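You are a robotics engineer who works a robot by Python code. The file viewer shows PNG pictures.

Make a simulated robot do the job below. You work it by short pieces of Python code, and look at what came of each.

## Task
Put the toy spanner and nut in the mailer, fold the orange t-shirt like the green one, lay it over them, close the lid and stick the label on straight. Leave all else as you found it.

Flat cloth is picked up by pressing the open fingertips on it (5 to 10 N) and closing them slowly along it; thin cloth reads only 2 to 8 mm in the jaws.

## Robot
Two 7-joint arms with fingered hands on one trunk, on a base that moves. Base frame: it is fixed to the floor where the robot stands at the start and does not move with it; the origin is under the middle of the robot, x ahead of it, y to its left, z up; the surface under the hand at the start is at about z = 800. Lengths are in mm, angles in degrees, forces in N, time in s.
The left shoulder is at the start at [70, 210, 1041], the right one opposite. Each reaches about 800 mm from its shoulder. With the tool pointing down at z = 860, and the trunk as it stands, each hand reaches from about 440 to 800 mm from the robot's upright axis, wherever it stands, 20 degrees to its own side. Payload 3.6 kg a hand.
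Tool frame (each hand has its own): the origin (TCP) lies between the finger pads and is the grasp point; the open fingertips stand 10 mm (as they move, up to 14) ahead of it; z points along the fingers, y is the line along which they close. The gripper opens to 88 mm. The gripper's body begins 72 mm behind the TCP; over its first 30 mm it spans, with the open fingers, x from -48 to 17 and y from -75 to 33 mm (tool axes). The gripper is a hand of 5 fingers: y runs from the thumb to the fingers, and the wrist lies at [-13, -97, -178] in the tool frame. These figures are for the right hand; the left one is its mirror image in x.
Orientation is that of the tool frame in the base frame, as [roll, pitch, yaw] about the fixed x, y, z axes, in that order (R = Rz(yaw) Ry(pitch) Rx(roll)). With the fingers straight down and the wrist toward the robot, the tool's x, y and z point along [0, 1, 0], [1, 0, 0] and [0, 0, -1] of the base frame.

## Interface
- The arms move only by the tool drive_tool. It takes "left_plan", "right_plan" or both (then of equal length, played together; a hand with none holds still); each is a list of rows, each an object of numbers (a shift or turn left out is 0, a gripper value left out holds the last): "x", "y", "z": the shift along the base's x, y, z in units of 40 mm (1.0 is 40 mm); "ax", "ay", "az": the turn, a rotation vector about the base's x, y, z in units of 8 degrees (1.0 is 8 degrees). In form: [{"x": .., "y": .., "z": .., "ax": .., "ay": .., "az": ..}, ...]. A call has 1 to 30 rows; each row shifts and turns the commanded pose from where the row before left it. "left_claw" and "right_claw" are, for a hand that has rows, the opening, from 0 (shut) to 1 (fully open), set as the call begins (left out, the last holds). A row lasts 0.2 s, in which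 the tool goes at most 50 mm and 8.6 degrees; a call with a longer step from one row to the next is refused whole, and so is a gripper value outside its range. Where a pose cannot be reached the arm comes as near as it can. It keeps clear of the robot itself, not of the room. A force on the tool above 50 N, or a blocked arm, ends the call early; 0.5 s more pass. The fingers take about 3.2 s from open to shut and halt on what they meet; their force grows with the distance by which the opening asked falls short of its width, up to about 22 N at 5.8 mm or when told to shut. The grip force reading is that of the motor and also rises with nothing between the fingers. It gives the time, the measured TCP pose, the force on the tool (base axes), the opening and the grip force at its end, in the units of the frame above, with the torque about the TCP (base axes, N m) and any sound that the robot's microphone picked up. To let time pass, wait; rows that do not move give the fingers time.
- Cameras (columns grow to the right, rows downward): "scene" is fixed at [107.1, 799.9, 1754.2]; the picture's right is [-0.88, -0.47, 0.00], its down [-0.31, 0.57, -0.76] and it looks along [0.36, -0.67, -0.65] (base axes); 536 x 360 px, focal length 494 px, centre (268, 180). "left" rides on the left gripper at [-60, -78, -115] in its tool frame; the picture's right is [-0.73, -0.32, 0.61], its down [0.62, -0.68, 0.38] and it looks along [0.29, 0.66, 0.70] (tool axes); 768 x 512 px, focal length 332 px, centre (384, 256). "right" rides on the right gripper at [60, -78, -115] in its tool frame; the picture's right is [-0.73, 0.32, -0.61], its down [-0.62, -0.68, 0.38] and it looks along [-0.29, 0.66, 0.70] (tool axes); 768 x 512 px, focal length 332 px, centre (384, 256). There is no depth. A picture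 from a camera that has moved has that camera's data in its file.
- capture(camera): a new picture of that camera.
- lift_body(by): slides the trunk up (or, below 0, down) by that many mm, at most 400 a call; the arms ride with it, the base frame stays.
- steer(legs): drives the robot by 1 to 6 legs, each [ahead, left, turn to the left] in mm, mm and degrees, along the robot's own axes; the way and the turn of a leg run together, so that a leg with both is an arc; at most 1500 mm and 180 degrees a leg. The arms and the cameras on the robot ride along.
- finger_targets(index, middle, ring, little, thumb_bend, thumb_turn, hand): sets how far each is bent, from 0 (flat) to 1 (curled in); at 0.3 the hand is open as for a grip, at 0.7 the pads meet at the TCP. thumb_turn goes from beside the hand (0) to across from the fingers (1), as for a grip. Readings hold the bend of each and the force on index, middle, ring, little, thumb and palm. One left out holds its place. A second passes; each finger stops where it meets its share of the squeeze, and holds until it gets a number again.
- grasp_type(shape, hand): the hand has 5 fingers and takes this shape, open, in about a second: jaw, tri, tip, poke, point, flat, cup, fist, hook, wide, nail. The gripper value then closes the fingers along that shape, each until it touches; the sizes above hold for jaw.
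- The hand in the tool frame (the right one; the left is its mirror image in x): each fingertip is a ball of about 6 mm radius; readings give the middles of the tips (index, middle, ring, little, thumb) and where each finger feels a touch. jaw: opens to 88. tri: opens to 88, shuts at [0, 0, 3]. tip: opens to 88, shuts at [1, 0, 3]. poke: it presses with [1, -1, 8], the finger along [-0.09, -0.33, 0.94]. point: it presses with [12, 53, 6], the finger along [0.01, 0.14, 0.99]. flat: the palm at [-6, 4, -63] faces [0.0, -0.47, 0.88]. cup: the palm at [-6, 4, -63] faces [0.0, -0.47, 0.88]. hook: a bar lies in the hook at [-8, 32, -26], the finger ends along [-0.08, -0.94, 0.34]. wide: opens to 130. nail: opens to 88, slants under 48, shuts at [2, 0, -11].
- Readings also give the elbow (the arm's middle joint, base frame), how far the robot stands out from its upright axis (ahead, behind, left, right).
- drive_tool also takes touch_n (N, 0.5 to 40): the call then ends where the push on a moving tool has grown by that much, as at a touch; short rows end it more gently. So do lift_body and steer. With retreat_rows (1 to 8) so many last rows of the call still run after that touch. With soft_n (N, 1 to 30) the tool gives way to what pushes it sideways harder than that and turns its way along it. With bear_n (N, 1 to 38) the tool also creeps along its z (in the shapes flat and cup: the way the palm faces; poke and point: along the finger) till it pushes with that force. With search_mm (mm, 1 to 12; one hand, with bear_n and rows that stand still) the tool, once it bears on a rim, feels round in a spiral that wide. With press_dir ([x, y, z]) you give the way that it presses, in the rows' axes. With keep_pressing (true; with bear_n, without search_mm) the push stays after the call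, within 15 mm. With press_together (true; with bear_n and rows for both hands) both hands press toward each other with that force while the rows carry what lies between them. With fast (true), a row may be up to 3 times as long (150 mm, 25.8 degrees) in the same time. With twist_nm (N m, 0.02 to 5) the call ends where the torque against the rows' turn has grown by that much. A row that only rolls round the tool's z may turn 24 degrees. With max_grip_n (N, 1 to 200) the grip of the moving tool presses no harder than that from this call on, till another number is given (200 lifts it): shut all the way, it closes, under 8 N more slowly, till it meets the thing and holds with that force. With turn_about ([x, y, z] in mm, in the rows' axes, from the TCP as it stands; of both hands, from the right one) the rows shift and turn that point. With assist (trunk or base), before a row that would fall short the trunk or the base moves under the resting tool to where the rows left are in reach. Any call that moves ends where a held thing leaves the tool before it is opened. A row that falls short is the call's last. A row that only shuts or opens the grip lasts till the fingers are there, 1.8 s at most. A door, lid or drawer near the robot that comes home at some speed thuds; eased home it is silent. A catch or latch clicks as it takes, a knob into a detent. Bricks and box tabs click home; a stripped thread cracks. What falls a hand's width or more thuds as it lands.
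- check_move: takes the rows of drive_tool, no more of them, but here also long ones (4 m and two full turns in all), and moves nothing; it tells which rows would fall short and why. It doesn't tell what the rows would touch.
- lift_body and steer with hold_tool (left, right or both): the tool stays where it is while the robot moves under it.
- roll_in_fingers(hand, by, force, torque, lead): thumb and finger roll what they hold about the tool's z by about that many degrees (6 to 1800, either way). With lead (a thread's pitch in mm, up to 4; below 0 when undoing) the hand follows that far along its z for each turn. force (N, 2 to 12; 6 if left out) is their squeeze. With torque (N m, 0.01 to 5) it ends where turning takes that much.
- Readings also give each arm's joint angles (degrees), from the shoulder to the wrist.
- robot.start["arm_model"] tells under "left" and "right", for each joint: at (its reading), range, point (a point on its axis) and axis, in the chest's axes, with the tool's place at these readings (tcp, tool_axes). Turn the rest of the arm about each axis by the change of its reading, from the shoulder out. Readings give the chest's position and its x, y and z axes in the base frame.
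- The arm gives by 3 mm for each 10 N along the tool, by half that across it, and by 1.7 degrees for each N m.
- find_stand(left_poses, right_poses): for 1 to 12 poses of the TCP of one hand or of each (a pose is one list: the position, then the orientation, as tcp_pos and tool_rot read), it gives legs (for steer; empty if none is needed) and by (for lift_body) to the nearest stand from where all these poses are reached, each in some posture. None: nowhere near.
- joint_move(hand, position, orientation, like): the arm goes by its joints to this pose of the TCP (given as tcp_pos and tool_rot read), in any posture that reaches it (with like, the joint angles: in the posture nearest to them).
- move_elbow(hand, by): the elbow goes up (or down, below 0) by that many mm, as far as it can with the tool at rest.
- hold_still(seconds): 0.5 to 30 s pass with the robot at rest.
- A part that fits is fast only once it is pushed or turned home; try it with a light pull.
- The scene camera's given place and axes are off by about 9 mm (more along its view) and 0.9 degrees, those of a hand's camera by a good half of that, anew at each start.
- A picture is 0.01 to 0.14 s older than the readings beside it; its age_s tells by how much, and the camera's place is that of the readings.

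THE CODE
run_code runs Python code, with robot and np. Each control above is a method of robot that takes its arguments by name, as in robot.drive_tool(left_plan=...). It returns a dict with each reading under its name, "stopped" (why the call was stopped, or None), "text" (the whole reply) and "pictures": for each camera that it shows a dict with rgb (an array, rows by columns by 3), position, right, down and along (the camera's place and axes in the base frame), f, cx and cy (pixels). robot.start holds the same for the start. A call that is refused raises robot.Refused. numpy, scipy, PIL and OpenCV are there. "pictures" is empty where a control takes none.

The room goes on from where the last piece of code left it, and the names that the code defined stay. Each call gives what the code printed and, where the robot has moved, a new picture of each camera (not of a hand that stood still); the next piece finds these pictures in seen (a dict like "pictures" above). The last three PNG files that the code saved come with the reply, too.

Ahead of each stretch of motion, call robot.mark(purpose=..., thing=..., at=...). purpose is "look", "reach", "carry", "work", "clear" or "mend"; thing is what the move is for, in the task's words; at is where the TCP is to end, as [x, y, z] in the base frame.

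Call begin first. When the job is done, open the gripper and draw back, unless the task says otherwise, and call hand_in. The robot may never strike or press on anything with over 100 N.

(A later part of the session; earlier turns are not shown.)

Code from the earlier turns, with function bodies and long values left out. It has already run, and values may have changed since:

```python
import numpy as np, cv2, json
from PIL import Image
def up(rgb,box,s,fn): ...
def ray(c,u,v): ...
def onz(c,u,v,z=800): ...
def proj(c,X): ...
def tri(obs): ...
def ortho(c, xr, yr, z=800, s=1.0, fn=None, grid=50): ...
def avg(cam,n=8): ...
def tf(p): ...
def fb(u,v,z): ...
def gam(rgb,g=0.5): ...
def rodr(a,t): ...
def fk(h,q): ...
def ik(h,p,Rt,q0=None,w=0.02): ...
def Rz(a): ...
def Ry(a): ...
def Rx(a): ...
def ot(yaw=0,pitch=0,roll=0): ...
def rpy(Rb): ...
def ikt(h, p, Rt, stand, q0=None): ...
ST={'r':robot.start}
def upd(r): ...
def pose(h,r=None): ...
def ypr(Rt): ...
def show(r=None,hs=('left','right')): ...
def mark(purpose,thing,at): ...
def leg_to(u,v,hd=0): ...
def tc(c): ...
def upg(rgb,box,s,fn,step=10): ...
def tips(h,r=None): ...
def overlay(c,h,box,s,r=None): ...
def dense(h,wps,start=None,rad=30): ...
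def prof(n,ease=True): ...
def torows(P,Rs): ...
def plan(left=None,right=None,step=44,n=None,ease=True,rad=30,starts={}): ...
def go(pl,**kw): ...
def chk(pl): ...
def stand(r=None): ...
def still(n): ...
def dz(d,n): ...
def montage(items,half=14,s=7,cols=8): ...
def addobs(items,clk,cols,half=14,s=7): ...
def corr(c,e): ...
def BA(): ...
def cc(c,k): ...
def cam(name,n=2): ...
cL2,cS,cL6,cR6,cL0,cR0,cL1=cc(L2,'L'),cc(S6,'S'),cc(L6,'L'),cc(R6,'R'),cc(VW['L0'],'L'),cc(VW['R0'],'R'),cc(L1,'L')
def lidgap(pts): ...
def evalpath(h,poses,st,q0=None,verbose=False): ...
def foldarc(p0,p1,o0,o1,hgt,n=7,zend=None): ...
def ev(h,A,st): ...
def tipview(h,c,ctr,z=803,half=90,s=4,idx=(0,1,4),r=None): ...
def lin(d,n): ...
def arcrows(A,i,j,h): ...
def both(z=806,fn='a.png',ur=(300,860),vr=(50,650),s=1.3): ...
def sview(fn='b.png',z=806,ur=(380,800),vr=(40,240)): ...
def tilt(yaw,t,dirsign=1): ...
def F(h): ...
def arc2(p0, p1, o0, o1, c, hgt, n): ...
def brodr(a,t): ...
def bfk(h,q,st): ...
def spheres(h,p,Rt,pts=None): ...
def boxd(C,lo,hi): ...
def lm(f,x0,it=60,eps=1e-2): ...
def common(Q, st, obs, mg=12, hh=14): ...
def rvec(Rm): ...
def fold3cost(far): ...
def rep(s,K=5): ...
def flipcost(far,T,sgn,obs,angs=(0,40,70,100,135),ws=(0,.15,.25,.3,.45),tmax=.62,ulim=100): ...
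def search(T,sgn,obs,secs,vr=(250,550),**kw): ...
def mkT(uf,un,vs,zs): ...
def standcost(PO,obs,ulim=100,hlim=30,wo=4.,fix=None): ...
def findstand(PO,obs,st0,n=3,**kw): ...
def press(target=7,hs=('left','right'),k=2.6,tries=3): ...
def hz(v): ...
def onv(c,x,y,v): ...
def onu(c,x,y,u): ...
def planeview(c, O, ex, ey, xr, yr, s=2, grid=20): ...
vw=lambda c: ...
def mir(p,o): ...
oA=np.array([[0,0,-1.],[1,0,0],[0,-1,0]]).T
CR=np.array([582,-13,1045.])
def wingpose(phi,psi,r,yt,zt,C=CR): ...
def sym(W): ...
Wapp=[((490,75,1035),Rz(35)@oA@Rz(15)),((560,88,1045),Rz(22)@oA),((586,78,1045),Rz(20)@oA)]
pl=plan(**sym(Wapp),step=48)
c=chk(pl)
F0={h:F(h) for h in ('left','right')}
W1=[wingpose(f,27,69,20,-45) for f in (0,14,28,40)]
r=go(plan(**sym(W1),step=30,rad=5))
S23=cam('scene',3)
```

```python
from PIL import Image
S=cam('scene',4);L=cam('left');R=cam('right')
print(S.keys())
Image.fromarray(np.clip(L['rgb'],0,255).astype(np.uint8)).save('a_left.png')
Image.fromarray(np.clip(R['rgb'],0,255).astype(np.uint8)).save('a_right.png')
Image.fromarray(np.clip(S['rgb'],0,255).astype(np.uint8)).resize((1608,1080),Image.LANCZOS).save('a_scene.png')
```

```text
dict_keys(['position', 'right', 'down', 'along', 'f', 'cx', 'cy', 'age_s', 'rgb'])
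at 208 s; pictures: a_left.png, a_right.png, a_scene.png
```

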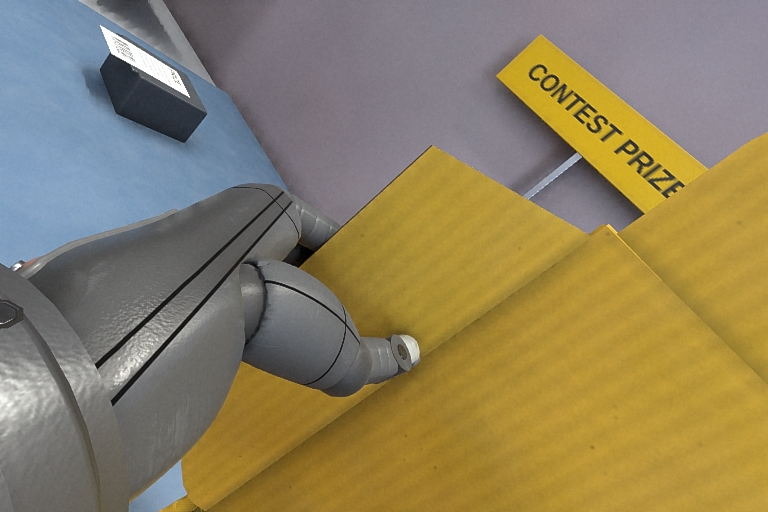

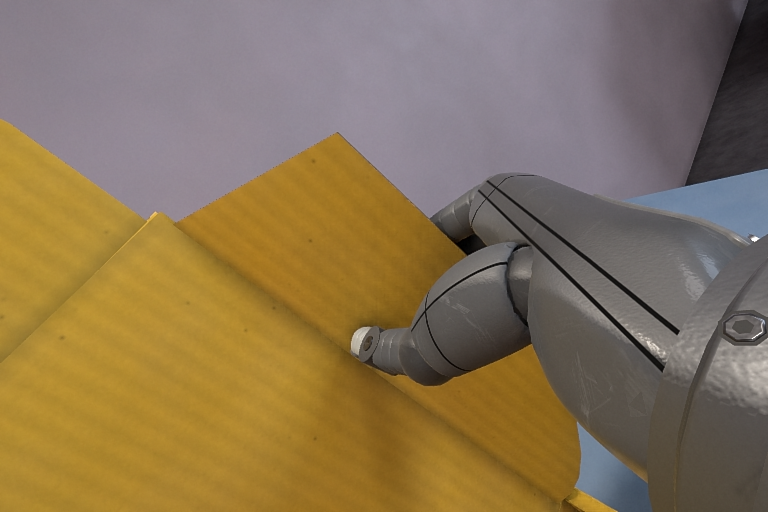

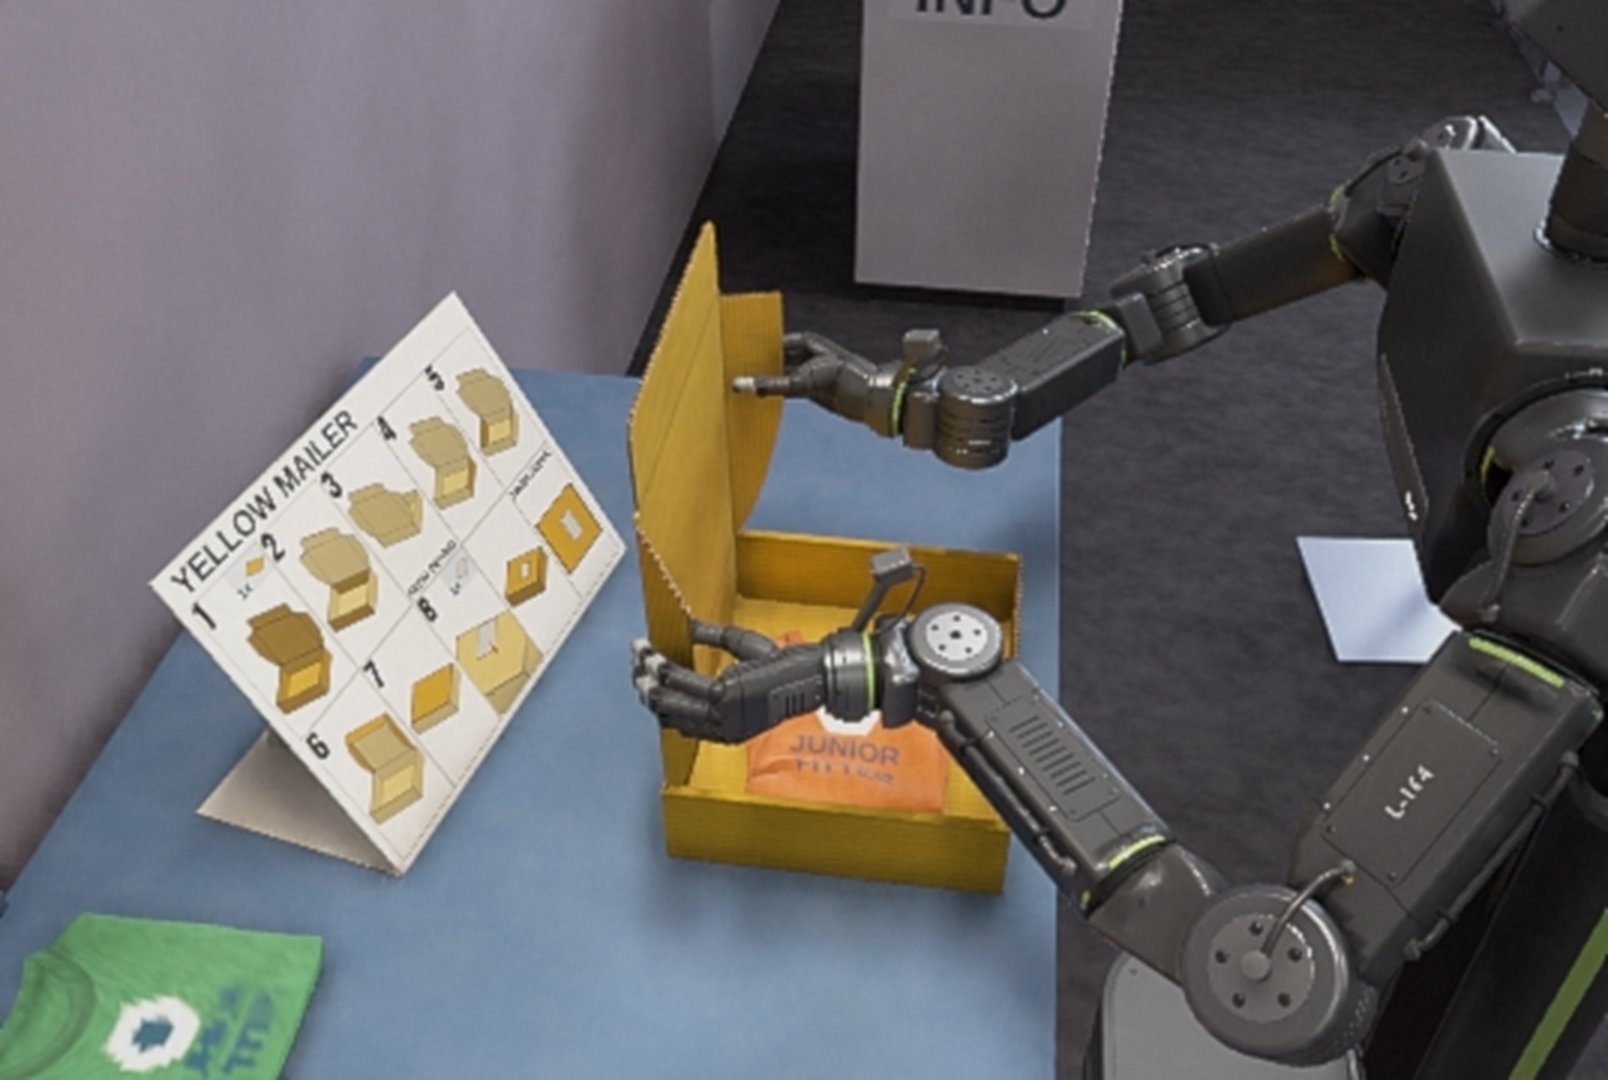

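```python
# left wing corner; crease top; 
print('L wing corner on z=1108',onz(L,433,146,1108))
print('R wing corner on z=1108',onz(R,338,132,1108))
print('L crease top v=-13',onv(L,589,233,-13),' bottom',onv(L,205,510,-13))
print('R crease top v=-310',onv(R,176,222,-310),' bottom',onv(R,563,502,-310))
print('scene R wing corner',tri([(R,338,132),(S,780/3,292/3)]))
print('scene R crease top',tri([(R,176,222),(S,721/3,295/3)]))
print('scene L wing corner',tri([(L,433,146),(S,690/3,612/3)]))
print(tips('left'),tips('right'))
for h in ('left','right'):print([l for l in ST['r']['text'].split('\n') if l.startswith(h+'_touch')])
```

```text
L wing corner on z=1108 [ 526.3   33.2 1108. ]
R wing corner on z=1108 [ 528.  -355.1 1108. ]
L crease top v=-13 [ 557.7  -13.  1128. ]  bottom [591.2 -13.  858. ]
R crease top v=-310 [ 593.6 -310.  1134.1]  bottom [ 568.1 -310.   891.1]
scene R wing corner (array([ 540.1, -361.6, 1107.8]), [array([0.5, 2.8]), array([ 0.1, -0.3])])
scene R crease top (array([ 580.6, -309.2, 1131.6]), [array([0. , 0.1]), array([-0., -0.])])
scene L wing corner (array([ 537.9,   39.3, 1108.6]), [array([ 0.5, -0. ]), array([0. , 0.1])])
[[ 579.2   15.8 1050.3]
 [ 579.9   15.7 1037.2]
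 [ 576.6   18.5 1023.2]
 [ 568.4   23.9 1010.1]
 [ 568.3   -8.1 1045.4]] [[ 579.6 -339.7 1049.6]
 [ 579.1 -339.  1036.1]
 [ 576.6 -341.3 1022.4]
 [ 567.4 -347.5 1009.8]
 [ 567.6 -314.5 1044.7]]
['left_touch: [-, -, -, [40.4, 18.0, -44.4], [0.0, -10.2, 4.3]]']
['right_touch: [[8.5, 19.5, -41.9], -, -, [-40.7, 19.0, -42.5], [-0.3, -8.9, 4.6]]']
at 208 s; pictures: none, as the robot has not moved
```

```python
W1=[wingpose(p,27,69,20,-45) for p in (47,55)]
pl1=plan(**sym(W1),n=4);c=chk(pl1)
W2=[wingpose(68,10,36,12,3),wingpose(82,-6,48,18,3),wingpose(98,-25,50,17,3),wingpose(115,-45,50,16,5)]
for w in W1+W2: print(w[0],ypr(w[1]),'wrist',w[0]+w[1]@np.array([13,-97,-178]))
pl=plan(**sym(W1+W2),n=16);c=chk(pl)
```

```text
check: ['every row is in reach']
[ 569.8    2.4 1045. ] [ 74.  -0. -90.] wrist [ 371.9  -41.7 1032. ]
[ 567.8    0.5 1045. ] [ 82.  -0. -90.] wrist [ 378.   -70.8 1032. ]
[ 543.7  -10.6 1045. ] [ 78.  -0. -90.] wrist [ 349.4  -68.5 1032. ]
[ 527.7  -23.1 1045. ] [ 76.  -0. -90.] wrist [ 331.5  -74.1 1032. ]
[ 525.1  -35.3 1045. ] [ 73.  -0. -90.] wrist [ 326.6  -76.1 1032. ]
[ 527.   -47.5 1045. ] [ 70.  -0. -90.] wrist [ 326.6  -77.7 1032. ]
check: ['every row is in reach']
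at 208 s; pictures: scene
```

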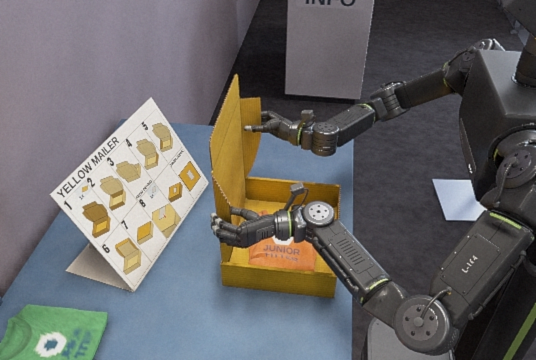

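```python
mark('work','the side wings of the lid',W2[-1][0])
r=go(plan(**sym(W1),n=4,ease=False))
r=go(plan(**sym(W2[:2]),n=8,ease=False),left_claw=0.36,right_claw=0.36)
for h in ('left','right'):print([l for l in ST['r']['text'].split('\n') if l.startswith(h+'_touch')])
S=cam('scene',4);L=cam('left');R=cam('right')
upg(S['rgb'],(170,50,380,320),4,'a_scene.png');
```

```text
t 209.0 stopped: None stand [ -60.  -186.1   -0.2 1219.7] []
  left [ 567.4   -0.2 1045.7] ypr [ 82.   -0.3 -89.9] F [ -5.7   3.8 -10.7] w 14.6 gf 0.0 jaw ff [0.0, 0.0, 0.1, 4.6, 0.1, 0.0] q [ 31.  25. -47. 102. 134.  79. -14.] el [174.8 135.4 986. ]
  right [ 567.5 -322.6 1045.7] ypr [-81.9   0.2  90.3] F [-2.  -8.2  1.9] w 13.9 gf 0.0 jaw ff [0.1, 0.0, 0.0, 3.7, 0.1, 0.1] q [ 32.  17. -49.  98. 128.  80. -16.] el [ 183.1 -464.7  976. ]
  >> ["left joints allow a turn about the tool's z of: [330.0, -60.0]", "right joints allow a turn about the tool's z of: [70.0, -180.0]"]
t 211.3 stopped: None stand [ -59.1 -186.3   -0.2 1220.1] []
  left [ 528.7  -23.  1043.8] ypr [ 76.1  -0.1 -90. ] F [ -4.    2.8 -12.8] w 32.9 gf 0.1 jaw ff [0.9, 0.9, 0.8, 1.9, 0.0, 0.0] q [ 18.  20. -36. 111. 127.  69. -24.] el [120.4 111.5 947. ]
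  right [ 528.2 -300.7 1044.1] ypr [-76.5  -0.2  90. ] F [-1.8 -8.7 -0.3] w 31.9 gf 0.1 jaw ff [0.7, 0.6, 0.6, 2.7, 0.0, 0.0] q [ 21.  13. -42. 107. 122.  73. -24.] el [ 134.3 -446.9  944. ]
  >> ["left joints allow a turn about the tool's z of: [320.0, -60.0]", "right joints allow a turn about the tool's z of: [60.0, -300.0]"]
['left_touch: [[-4.9, 17.9, 2.7], [9.2, 18.2, 3.0], [23.7, 17.8, -1.1], [39.4, 20.9, -43.1], -]']
['right_touch: [[4.7, 17.7, 3.1], [-8.7, 16.6, 2.6], [-22.9, 18.4, 0.0], [-40.8, 22.2, -41.7], -]']
at 211 s; pictures: scene, right, left, a_scene.png
```

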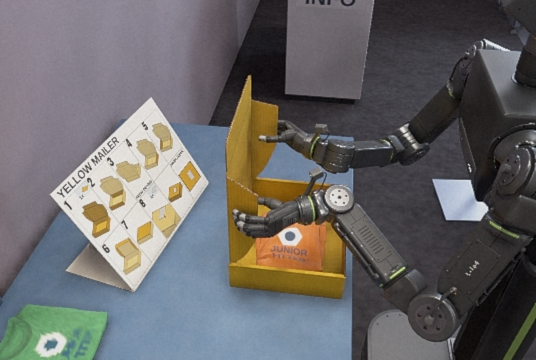

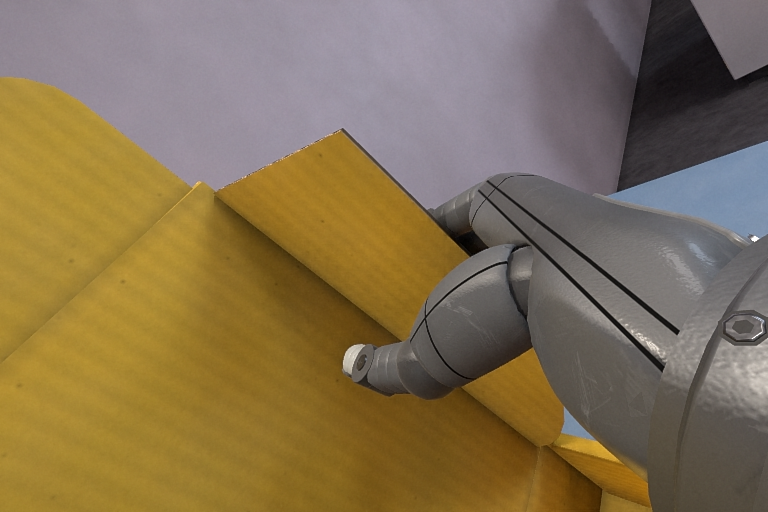

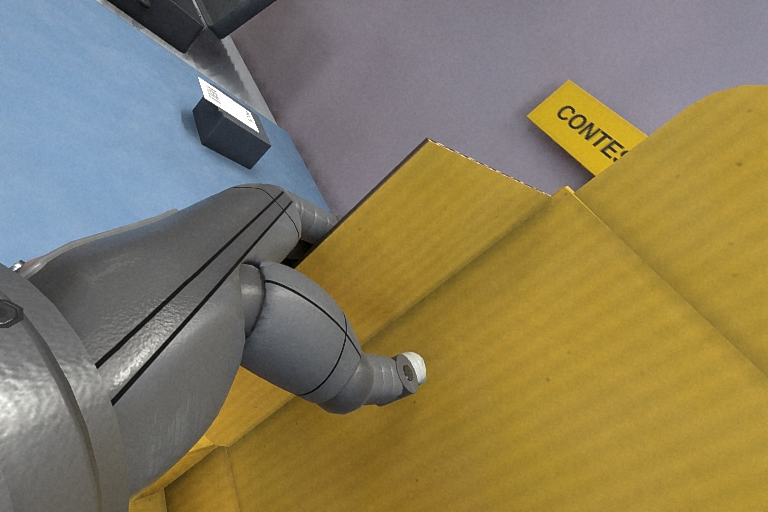

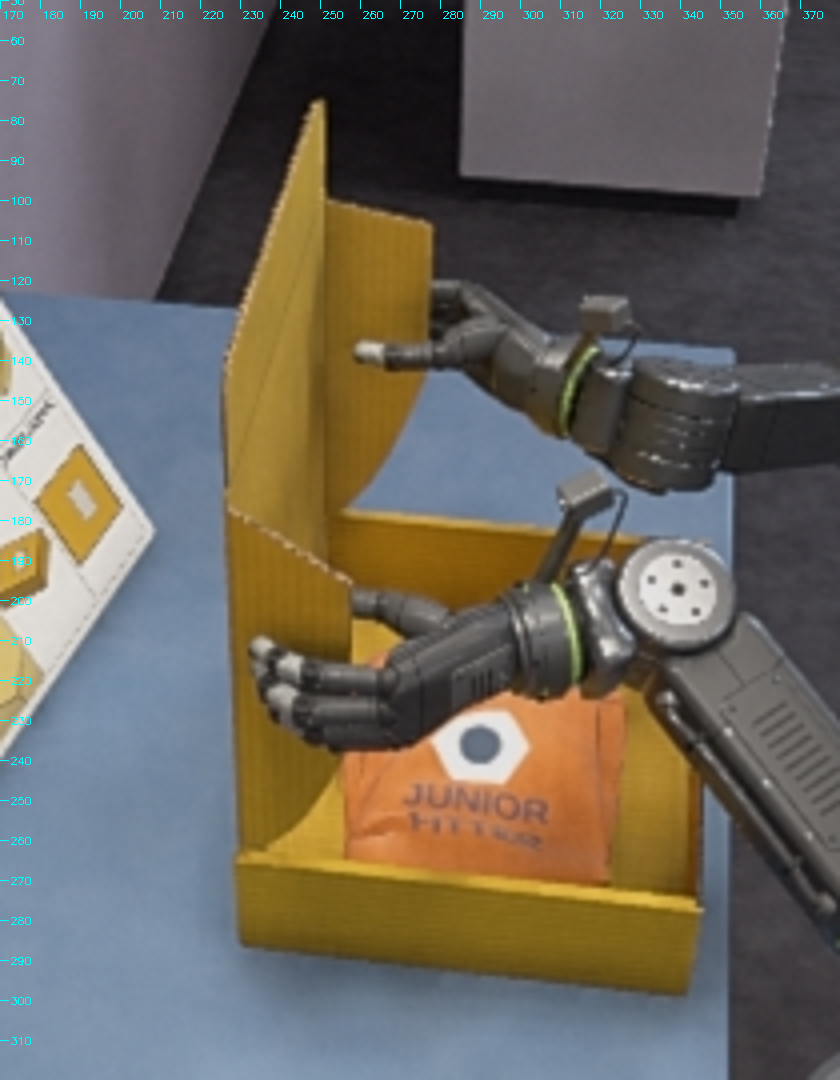

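```python
print('R wing corner',tri([(R,343,129),(S,170+432/4,50+224/4)]))
print('R crease top',tri([(R,216,192),(S,170+327/4,50+200/4)]))
print('L wing corner',tri([(L,428,139),(S,170+351/4,50+582/4)]))
print('L crease top',tri([(L,552,195),(S,170+229/4,50+509/4)]))
print('box bottom corners',onz(S,170+241/4,50+946/4,800.5),onz(S,170+688/4,50+994/4,800.5))
print('box top corners',onz(S,170+236/4,50+862/4,879),onz(S,170+703/4,50+910/4,879))
print(tips('left'),tips('right'))
upg(cS['rgb'],(170,50,380,320),4,'a_scene0.png');
```

```text
R wing corner (array([ 490.2, -330. , 1105.8]), [array([0.2, 2.4]), array([ 0.2, -0.3])])
R crease top (array([ 552.1, -307.3, 1130.8]), [array([0.2, 0.8]), array([ 0. , -0.2])])
L wing corner (array([ 489. ,    6.9, 1107.1]), [array([2. , 0.1]), array([0.1, 0.3])])
L crease top (array([ 552.6,  -12.2, 1132.3]), [array([-1.9,  0.1]), array([-0. , -0.4])])
box bottom corners [560.3  -0.6 800.5] [295.6  -2.8 800.5]
box top corners [559.1   0.7 879. ] [295.   -1.6 879. ]
[[ 538.4   -2.2 1049.2]
 [ 536.9   -1.5 1035.6]
 [ 534.4   -1.3 1020.6]
 [ 525.     2.1 1007.8]
 [ 524.8  -45.4 1043.3]] [[ 536.9 -321.6 1049.1]
 [ 538.1 -321.6 1035. ]
 [ 532.9 -322.8 1021. ]
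 [ 523.9 -325.9 1007.6]
 [ 525.9 -276.9 1044.7]]
at 211 s; pictures: a_scene0.png
```

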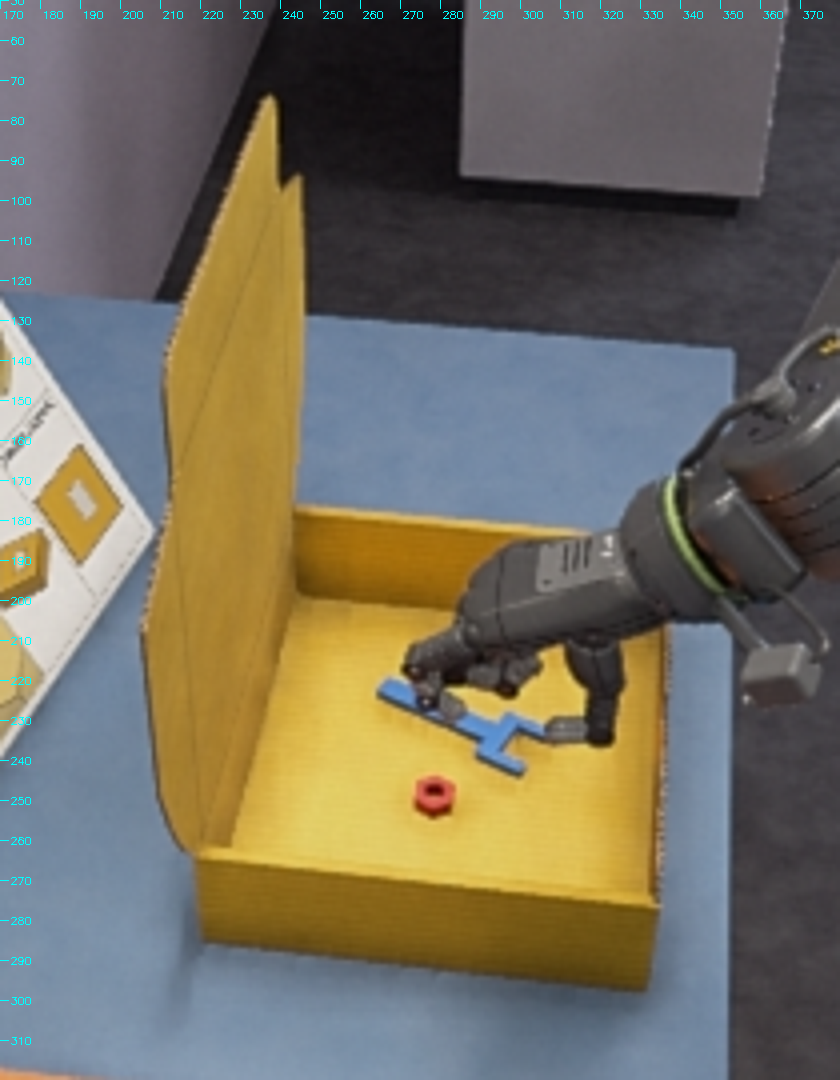

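```python
CR2=np.array([554,-12.5,1045.])
p0,o0=pose('left');p0=np.array([528.2,-22.7,1045.]);o0=Rz(76.2)@oA
def abt(p,o,a,C=CR2): return C+Rz(a)@(p-C),Rz(a)@o
W=[abt(p0,o0,-a) for a in (8,16,24)]
mark('mend','the side wings of the lid',W[-1][0])
pl=plan(**sym(W),n=5,ease=False);c=chk(pl)
r=go(pl)
for h in ('left','right'):print([l for l in ST['r']['text'].split('\n') if l.startswith(h+'_touch')])
S=cam('scene',4);L=cam('left');R=cam('right')
upg(S['rgb'],(170,50,380,320),4,'a_scene.png');
```

```text
check: ['every row is in reach']
t 212.9 stopped: None stand [ -59.4 -186.3   -0.2 1220.6] []
  left [ 525.9  -12.  1044.7] ypr [ 52.2  -0.1 -90.1] F [ -4.3   0.9 -11.9] w 31.6 gf 0.1 jaw ff [0.5, 0.7, 0.4, 0.6, 0.1, 0.0] q [ 15.  38. -33. 116. 146.  44. -20.] el [ 98.8 201.3 986. ]
  right [ 526.3 -310.6 1044.8] ypr [-52.2  -0.6  89.9] F [-1.7 -5.5  0.4] w 31.9 gf 0.0 jaw ff [0.4, 0.9, 0.3, 0.7, 0.0, 0.0] q [ 18.  30. -37. 115. 144.  48. -24.] el [ 114.4 -536.5  967. ]
  >> ["left joints allow a turn about the tool's z of: [300.0, -10.0]", "right joints allow a turn about the tool's z of: [20.0, -250.0]"]
['left_touch: [[-4.7, 14.7, 2.3], [8.4, 15.4, 3.5], [23.3, 15.9, -0.7], [39.7, 18.7, -47.2], -]']
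['right_touch: [[5.1, 15.6, 3.3], [-9.7, 15.6, 3.7], [-22.5, 16.8, -0.4], [-41.0, 19.5, -45.6], -]']
at 213 s; pictures: scene, right, left, a_scene.png
```

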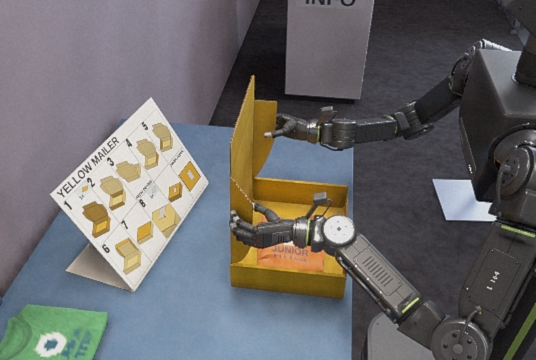

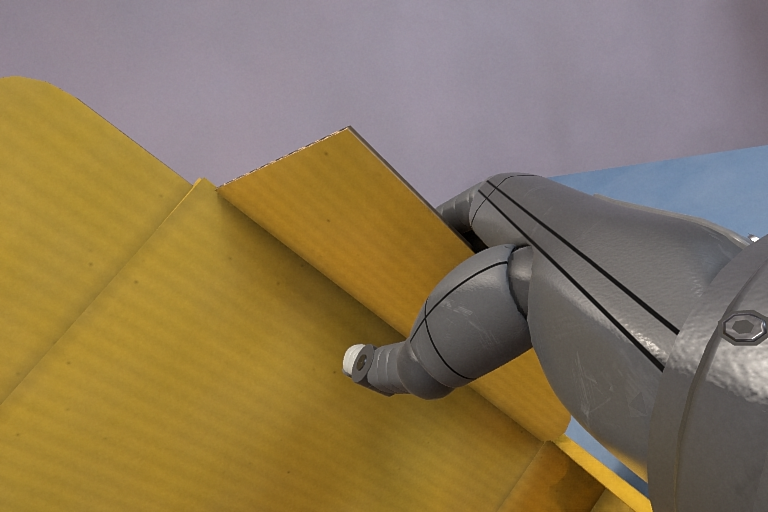

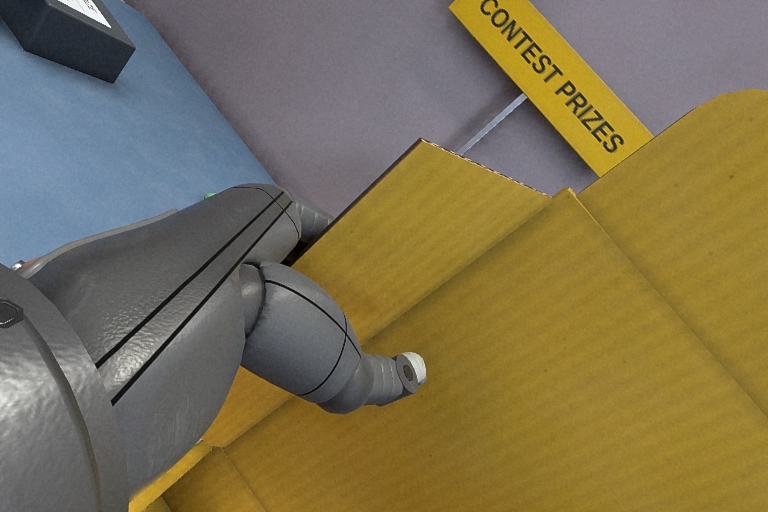

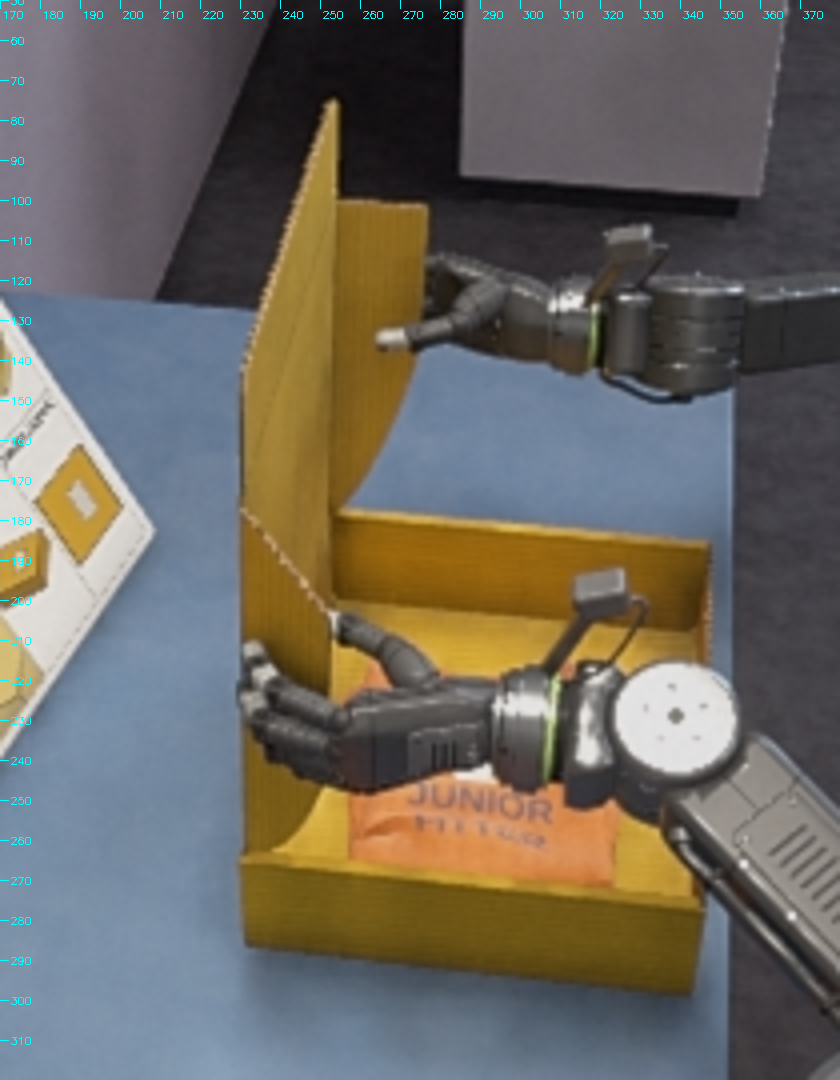

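```python
def sp(x,y): return 170+x/4,50+y/4
a=tri([(R,350,126),(S,*sp(428,204))]);b=tri([(R,217,189),(S,*sp(339,200))])
c_=tri([(L,420,139),(S,*sp(333,614))]);d=tri([(L,552,195),(S,*sp(243,510))])
for x in (a,b,c_,d):print(x)
print('phiR',np.degrees(np.arctan2(b[0][0]-a[0][0],b[0][1]-a[0][1])),'phiL',np.degrees(np.arctan2(d[0][0]-c_[0][0],c_[0][1]-d[0][1])))
print('box bottom corners',onz(S,*sp(245,946),800.5),onz(S,*sp(691,994),800.5))
print('box top corners',onz(S,*sp(240,862),879),onz(S,*sp(706,910),879),onz(S,*sp(711,543),879))
print(tips('left'),tips('right'))
```

```text
(array([ 495.9, -353.3, 1105.5]), [array([0.4, 1.6]), array([ 0. , -0.2])])
(array([ 545. , -308.8, 1130.8]), [array([0.5, 1.2]), array([ 0. , -0.2])])
(array([ 494.3,   30.5, 1106.2]), [array([3.4, 0. ]), array([0. , 0.5])])
(array([ 545.3,  -11.8, 1132.4]), [array([-1.3, -0. ]), array([ 0.1, -0.3])])
phiR 47.83688961710065 phiL 50.34831440035173
box bottom corners [557.9  -0.9 800.5] [293.9  -3.  800.5]
box top corners [556.9   0.4 879. ] [293.3  -1.9 879. ] [ 295.3 -316.6  879. ]
[[ 540.6    1.7 1050.2]
 [ 541.1    2.9 1035.4]
 [ 538.5    4.4 1021.9]
 [ 532.8   12.5 1008.7]
 [ 513.3  -30.9 1044.2]] [[ 541.9 -324.9 1048.3]
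 [ 541.9 -325.4 1035.4]
 [ 539.6 -327.9 1021.3]
 [ 532.7 -336.5 1008.7]
 [ 514.4 -289.9 1045.5]]
at 213 s; pictures: none, as the robot has not moved
```

```python
CR3=np.array([549.5,-12,1045.])
def tp(phi,yaw,r,gap=0,C=None):
    C=CR3 if C is None else C
    o=Rz(yaw)@oA;e=Rz(phi)@np.array([0,1.,0]);n=Rz(phi)@np.array([1.,0,0])
    return C+r*e+(5.5+gap)*n-22*o[:,1]-3*o[:,2],o
print(tp(49,52.2,15)[0],pose('left')[0])
W=[tp(40,47,18,1),tp(38,45,34,2),tp(39,44,53,0)]
for w in W:print(w[0])
mark('mend','the side wings of the lid',W[-1][0])
pl=plan(**sym(W),n=6,ease=False,rad=8);c=chk(pl)
r=go(pl)
for h in ('left','right'):print([l for l in ST['r']['text'].split('\n') if l.startswith(h+'_touch')])
S=cam('scene',4);L=cam('left');R=cam('right')
upg(S['rgb'],(170,50,380,320),4,'a_scene.png');
```

```text
[ 525.9  -13.6 1045. ] [ 525.9  -12.  1044.7]
[ 525.7   -8.1 1045. ]
[ 516.8    6.  1045. ]
[ 502.5   19.5 1045. ]
check: ['every row is in reach']
t 214.7 stopped: None stand [ -60.  -186.3   -0.2 1220.6] []
  left [ 502.7   18.3 1045.6] ypr [ 43.9  -0.2 -89.9] F [ -4.   -1.5 -10.9] w 33.2 gf 0.2 jaw ff [0.0, 0.1, 0.0, 0.2, 0.0, 0.0] q [ 10.  50. -28. 118. 150.  31. -13.] el [  69.1  248.3 1019. ]
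  right [ 502.5 -341.5 1044.7] ypr [-43.7   0.1  90.1] F [-1.  -2.7  0.8] w 31.0 gf 0.0 jaw ff [0.0, 0.1, 0.1, 0.3, 0.0, 0.1] q [ 14.  42. -34. 119. 149.  36. -19.] el [  86.  -591.1  995. ]
  >> ["left joints allow a turn about the tool's z of: [20.0, -10.0]", "right joints allow a turn about the tool's z of: [10.0, -20.0]"]
[]
[]
at 215 s; pictures: scene, right, left, a_scene.png
```

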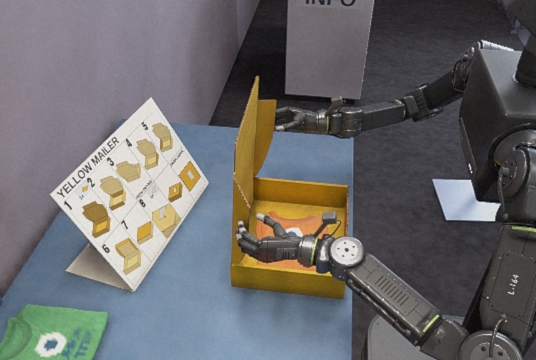

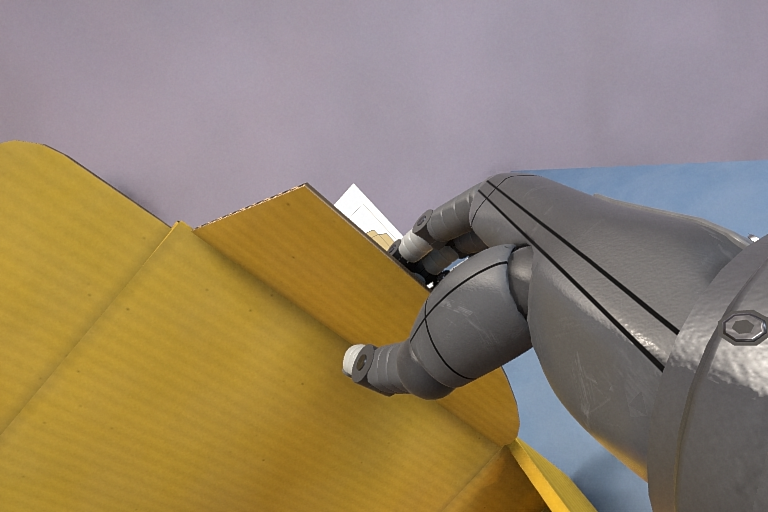

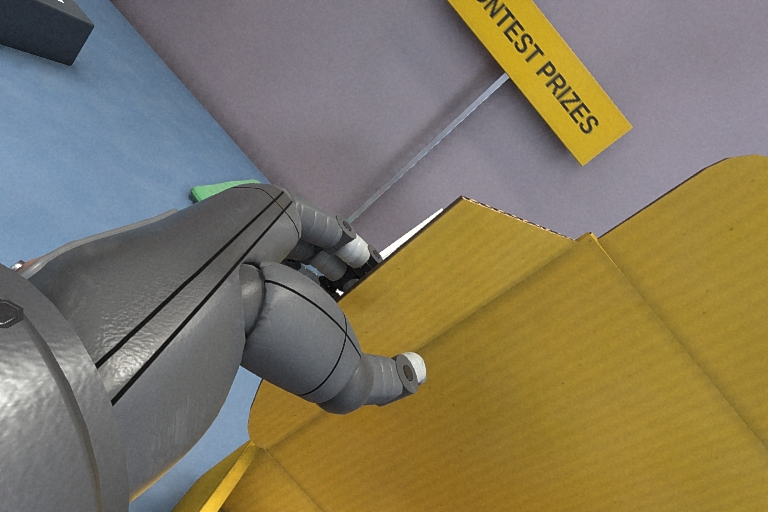

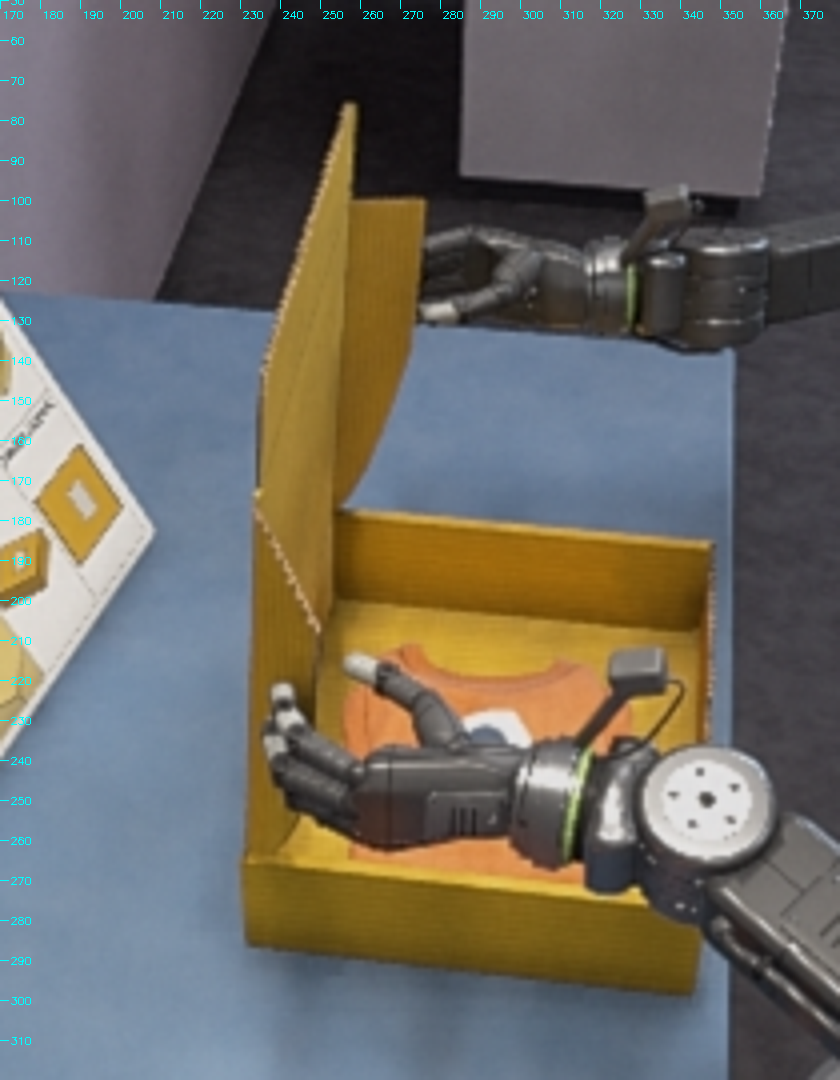

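```python
a=tri([(R,307,183),(S,*sp(425,199))]);b=tri([(R,195,228),(S,*sp(353,200))])
c_=tri([(L,463,196),(S,*sp(320,632))]);d=tri([(L,575,239),(S,*sp(256,512))])
for x in (a,b,c_,d):print(x)
print('phiR',np.degrees(np.arctan2(b[0][0]-a[0][0],b[0][1]-a[0][1])),'phiL',np.degrees(np.arctan2(d[0][0]-c_[0][0],c_[0][1]-d[0][1])))
print('box bottom corners',onz(S,*sp(247,946),800.5),onz(S,*sp(693,994),800.5))
print(tips('left'),tips('right'))
upg(L['rgb'],(200,170,640,512),3,'a_left.png',step=20);upg(R['rgb'],(150,170,600,512),3,'a_right.png',step=20);
```

```text
(array([ 499.2, -363.9, 1103.5]), [array([1.2, 3.5]), array([ 0. , -0.6])])
(array([ 536.9, -311.4, 1130.1]), [array([0.6, 1.4]), array([-0. , -0.3])])
(array([ 498.9,   41.2, 1105.2]), [array([ 0.1, -0. ]), array([-0., -0.])])
(array([ 538.8,  -12.1, 1131.7]), [array([-1.4, -0.2]), array([ 0.1, -0.3])])
phiR 35.74169343056334 phiL 36.78378030953041
box bottom corners [556.7  -1.1 800.5] [292.7  -3.2 800.5]
[[ 521.    30.9 1050.3]
 [ 521.5   30.4 1036.5]
 [ 518.8   33.6 1022.8]
 [ 512.9   41.5 1009.5]
 [ 487.4    1.4 1045.2]] [[ 522.2 -354.2 1049.7]
 [ 520.  -353.7 1035.5]
 [ 519.5 -357.5 1022.1]
 [ 513.4 -364.8 1009.3]
 [ 487.7 -322.7 1045.2]]
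at 215 s; pictures: a_left.png, a_right.png
```

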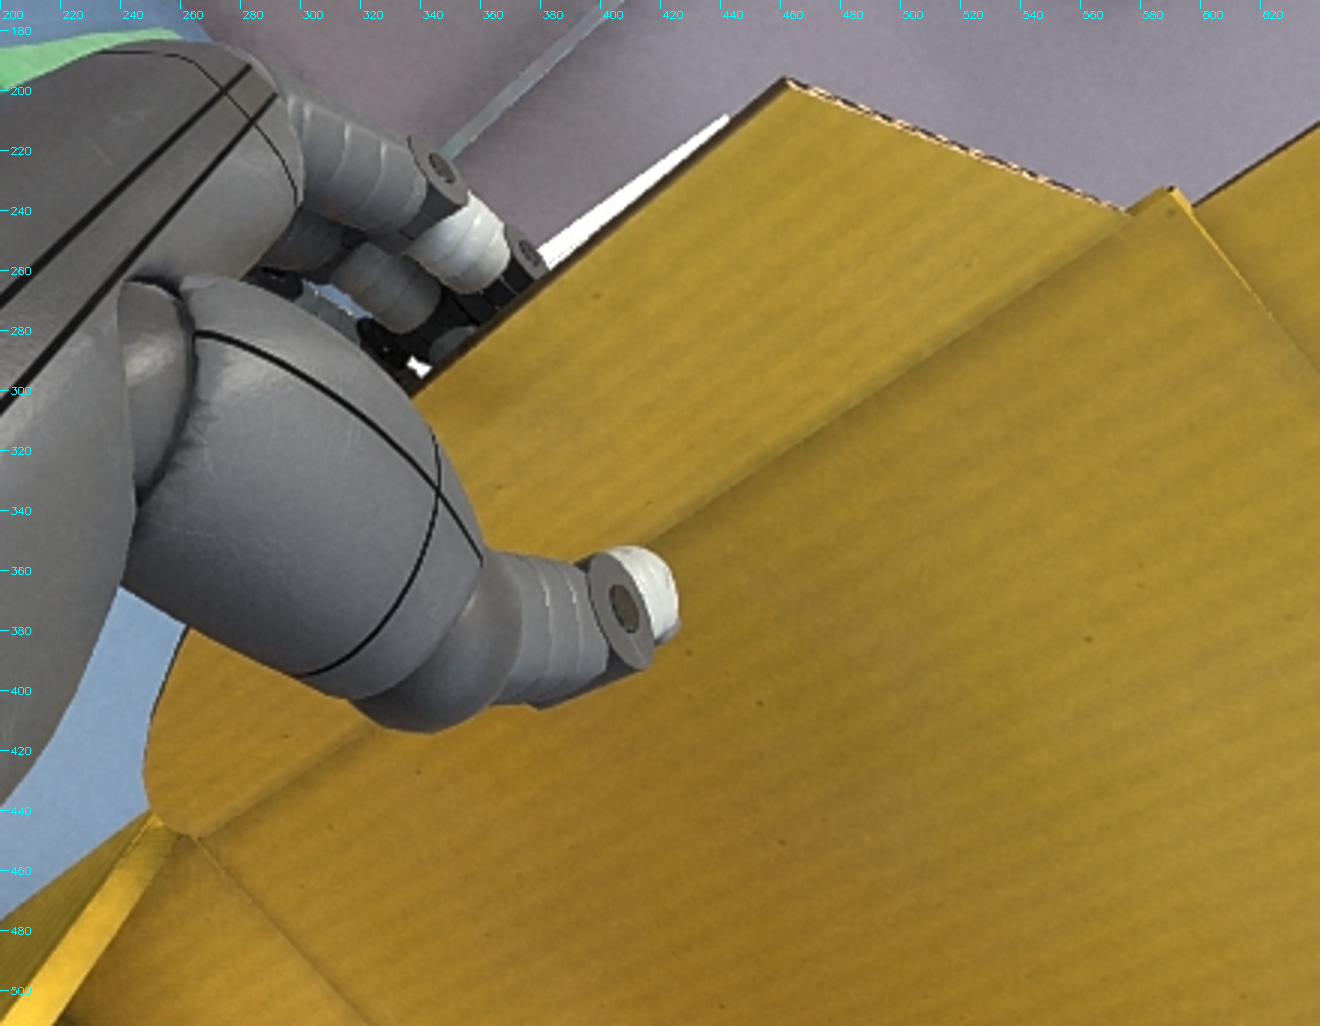

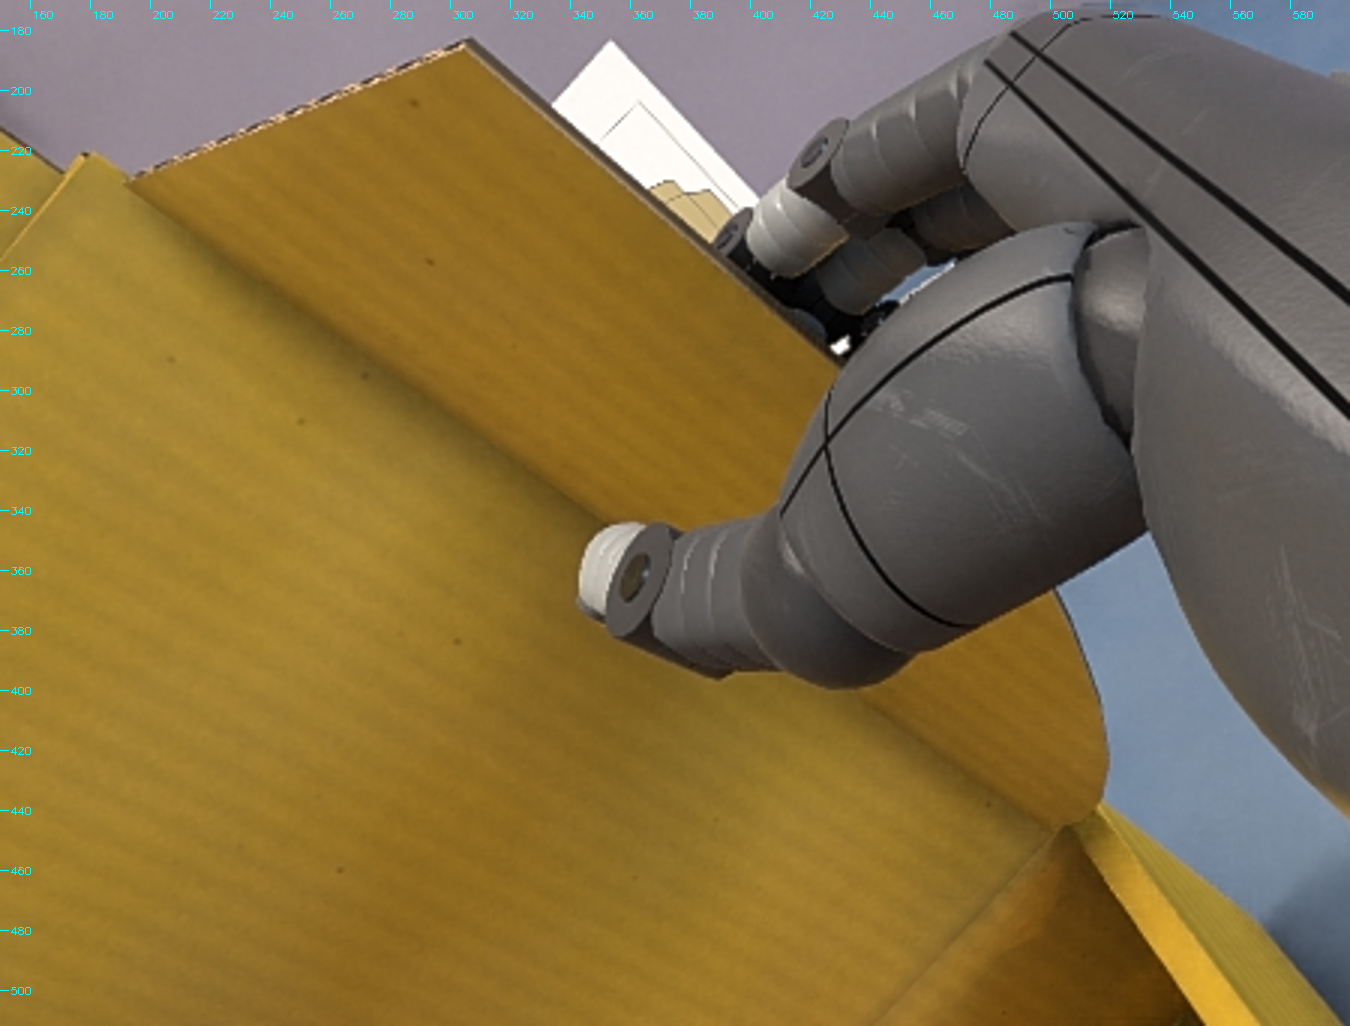

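```python
def Cu(u): return np.array([u,-11.5,1045.])
def pp(phi,yaw,r,u):
    o=Rz(yaw)@oA;e=Rz(phi)@np.array([0,1.,0]);return Cu(u)+r*e-3*o[:,2],o
def tp(phi,yaw,r,u,gap=0,yt=22):
    o=Rz(yaw)@oA;e=Rz(phi)@np.array([0,1.,0]);n=Rz(phi)@np.array([1.,0,0])
    return Cu(u)+r*e+(7.3+gap)*n-yt*o[:,1]-3*o[:,2],o
w0=pp(39,45,48,544);print(w0[0],pose('left')[0])
W2=[pp(39+43*t,45+27*t,48,544+6*t) for t in np.linspace(0,1,6)[1:]]
c=chk(plan(**sym([w0]+W2),n=14,ease=False,rad=4))
mark('work','the side wings of the lid',W2[-1][0])
r=go(plan(**sym([w0]),n=6,ease=False),left_claw=0,right_claw=0,max_grip_n=10)
print(tips('left'),tips('right'))
if min(r['left_finger_force'],r['right_finger_force'])<2: r=go(dict(left_plan=still(2),right_plan=still(2)))
S=cam('scene',4)
upg(S['rgb'],(170,50,380,320),4,'a_scene.png');
```

```text
[ 511.7   27.9 1045. ] [ 502.7   18.3 1045.6]
check: ['every row is in reach']
t 216.5 stopped: None stand [ -59.6 -185.9   -0.2 1220.6] []
  left [ 512.2   28.7 1044.8] ypr [ 44.8   0.1 -90.1] F [ -3.7  -1.9 -10.9] w 0.6 gf 9.9 jaw ff [1.2, 0.7, 0.1, 0.1, 1.8, 0.0] q [ 10.  49. -28. 116. 149.  30. -13.] el [  71.9  247.3 1018. ]
  right [ 512.4 -351.2 1045.4] ypr [-45.1   0.1  90. ] F [-1.6 -2.5  0.8] w 6.5 gf 10.0 jaw ff [2.1, 0.8, 2.8, 0.0, 6.3, 0.0] q [ 15.  42. -34. 117. 150.  37. -19.] el [  90.1 -591.5  997. ]
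  >> ["left joints allow a turn about the tool's z of: [20.0, -10.0]", "right joints allow a turn about the tool's z of: [10.0, -20.0]"]
[[ 518.5   29.2 1049.6]
 [ 518.5   30.1 1036.3]
 [ 519.8   35.4 1021.8]
 [ 521.3   51.3 1008.2]
 [ 507.9   21.5 1044.6]] [[ 518.6 -354.6 1049.7]
 [ 518.8 -355.4 1036.1]
 [ 519.  -356.5 1022.3]
 [ 520.7 -373.6 1009.2]
 [ 510.1 -346.3 1045.7]]
at 217 s; pictures: scene, right, left, a_scene.png
```

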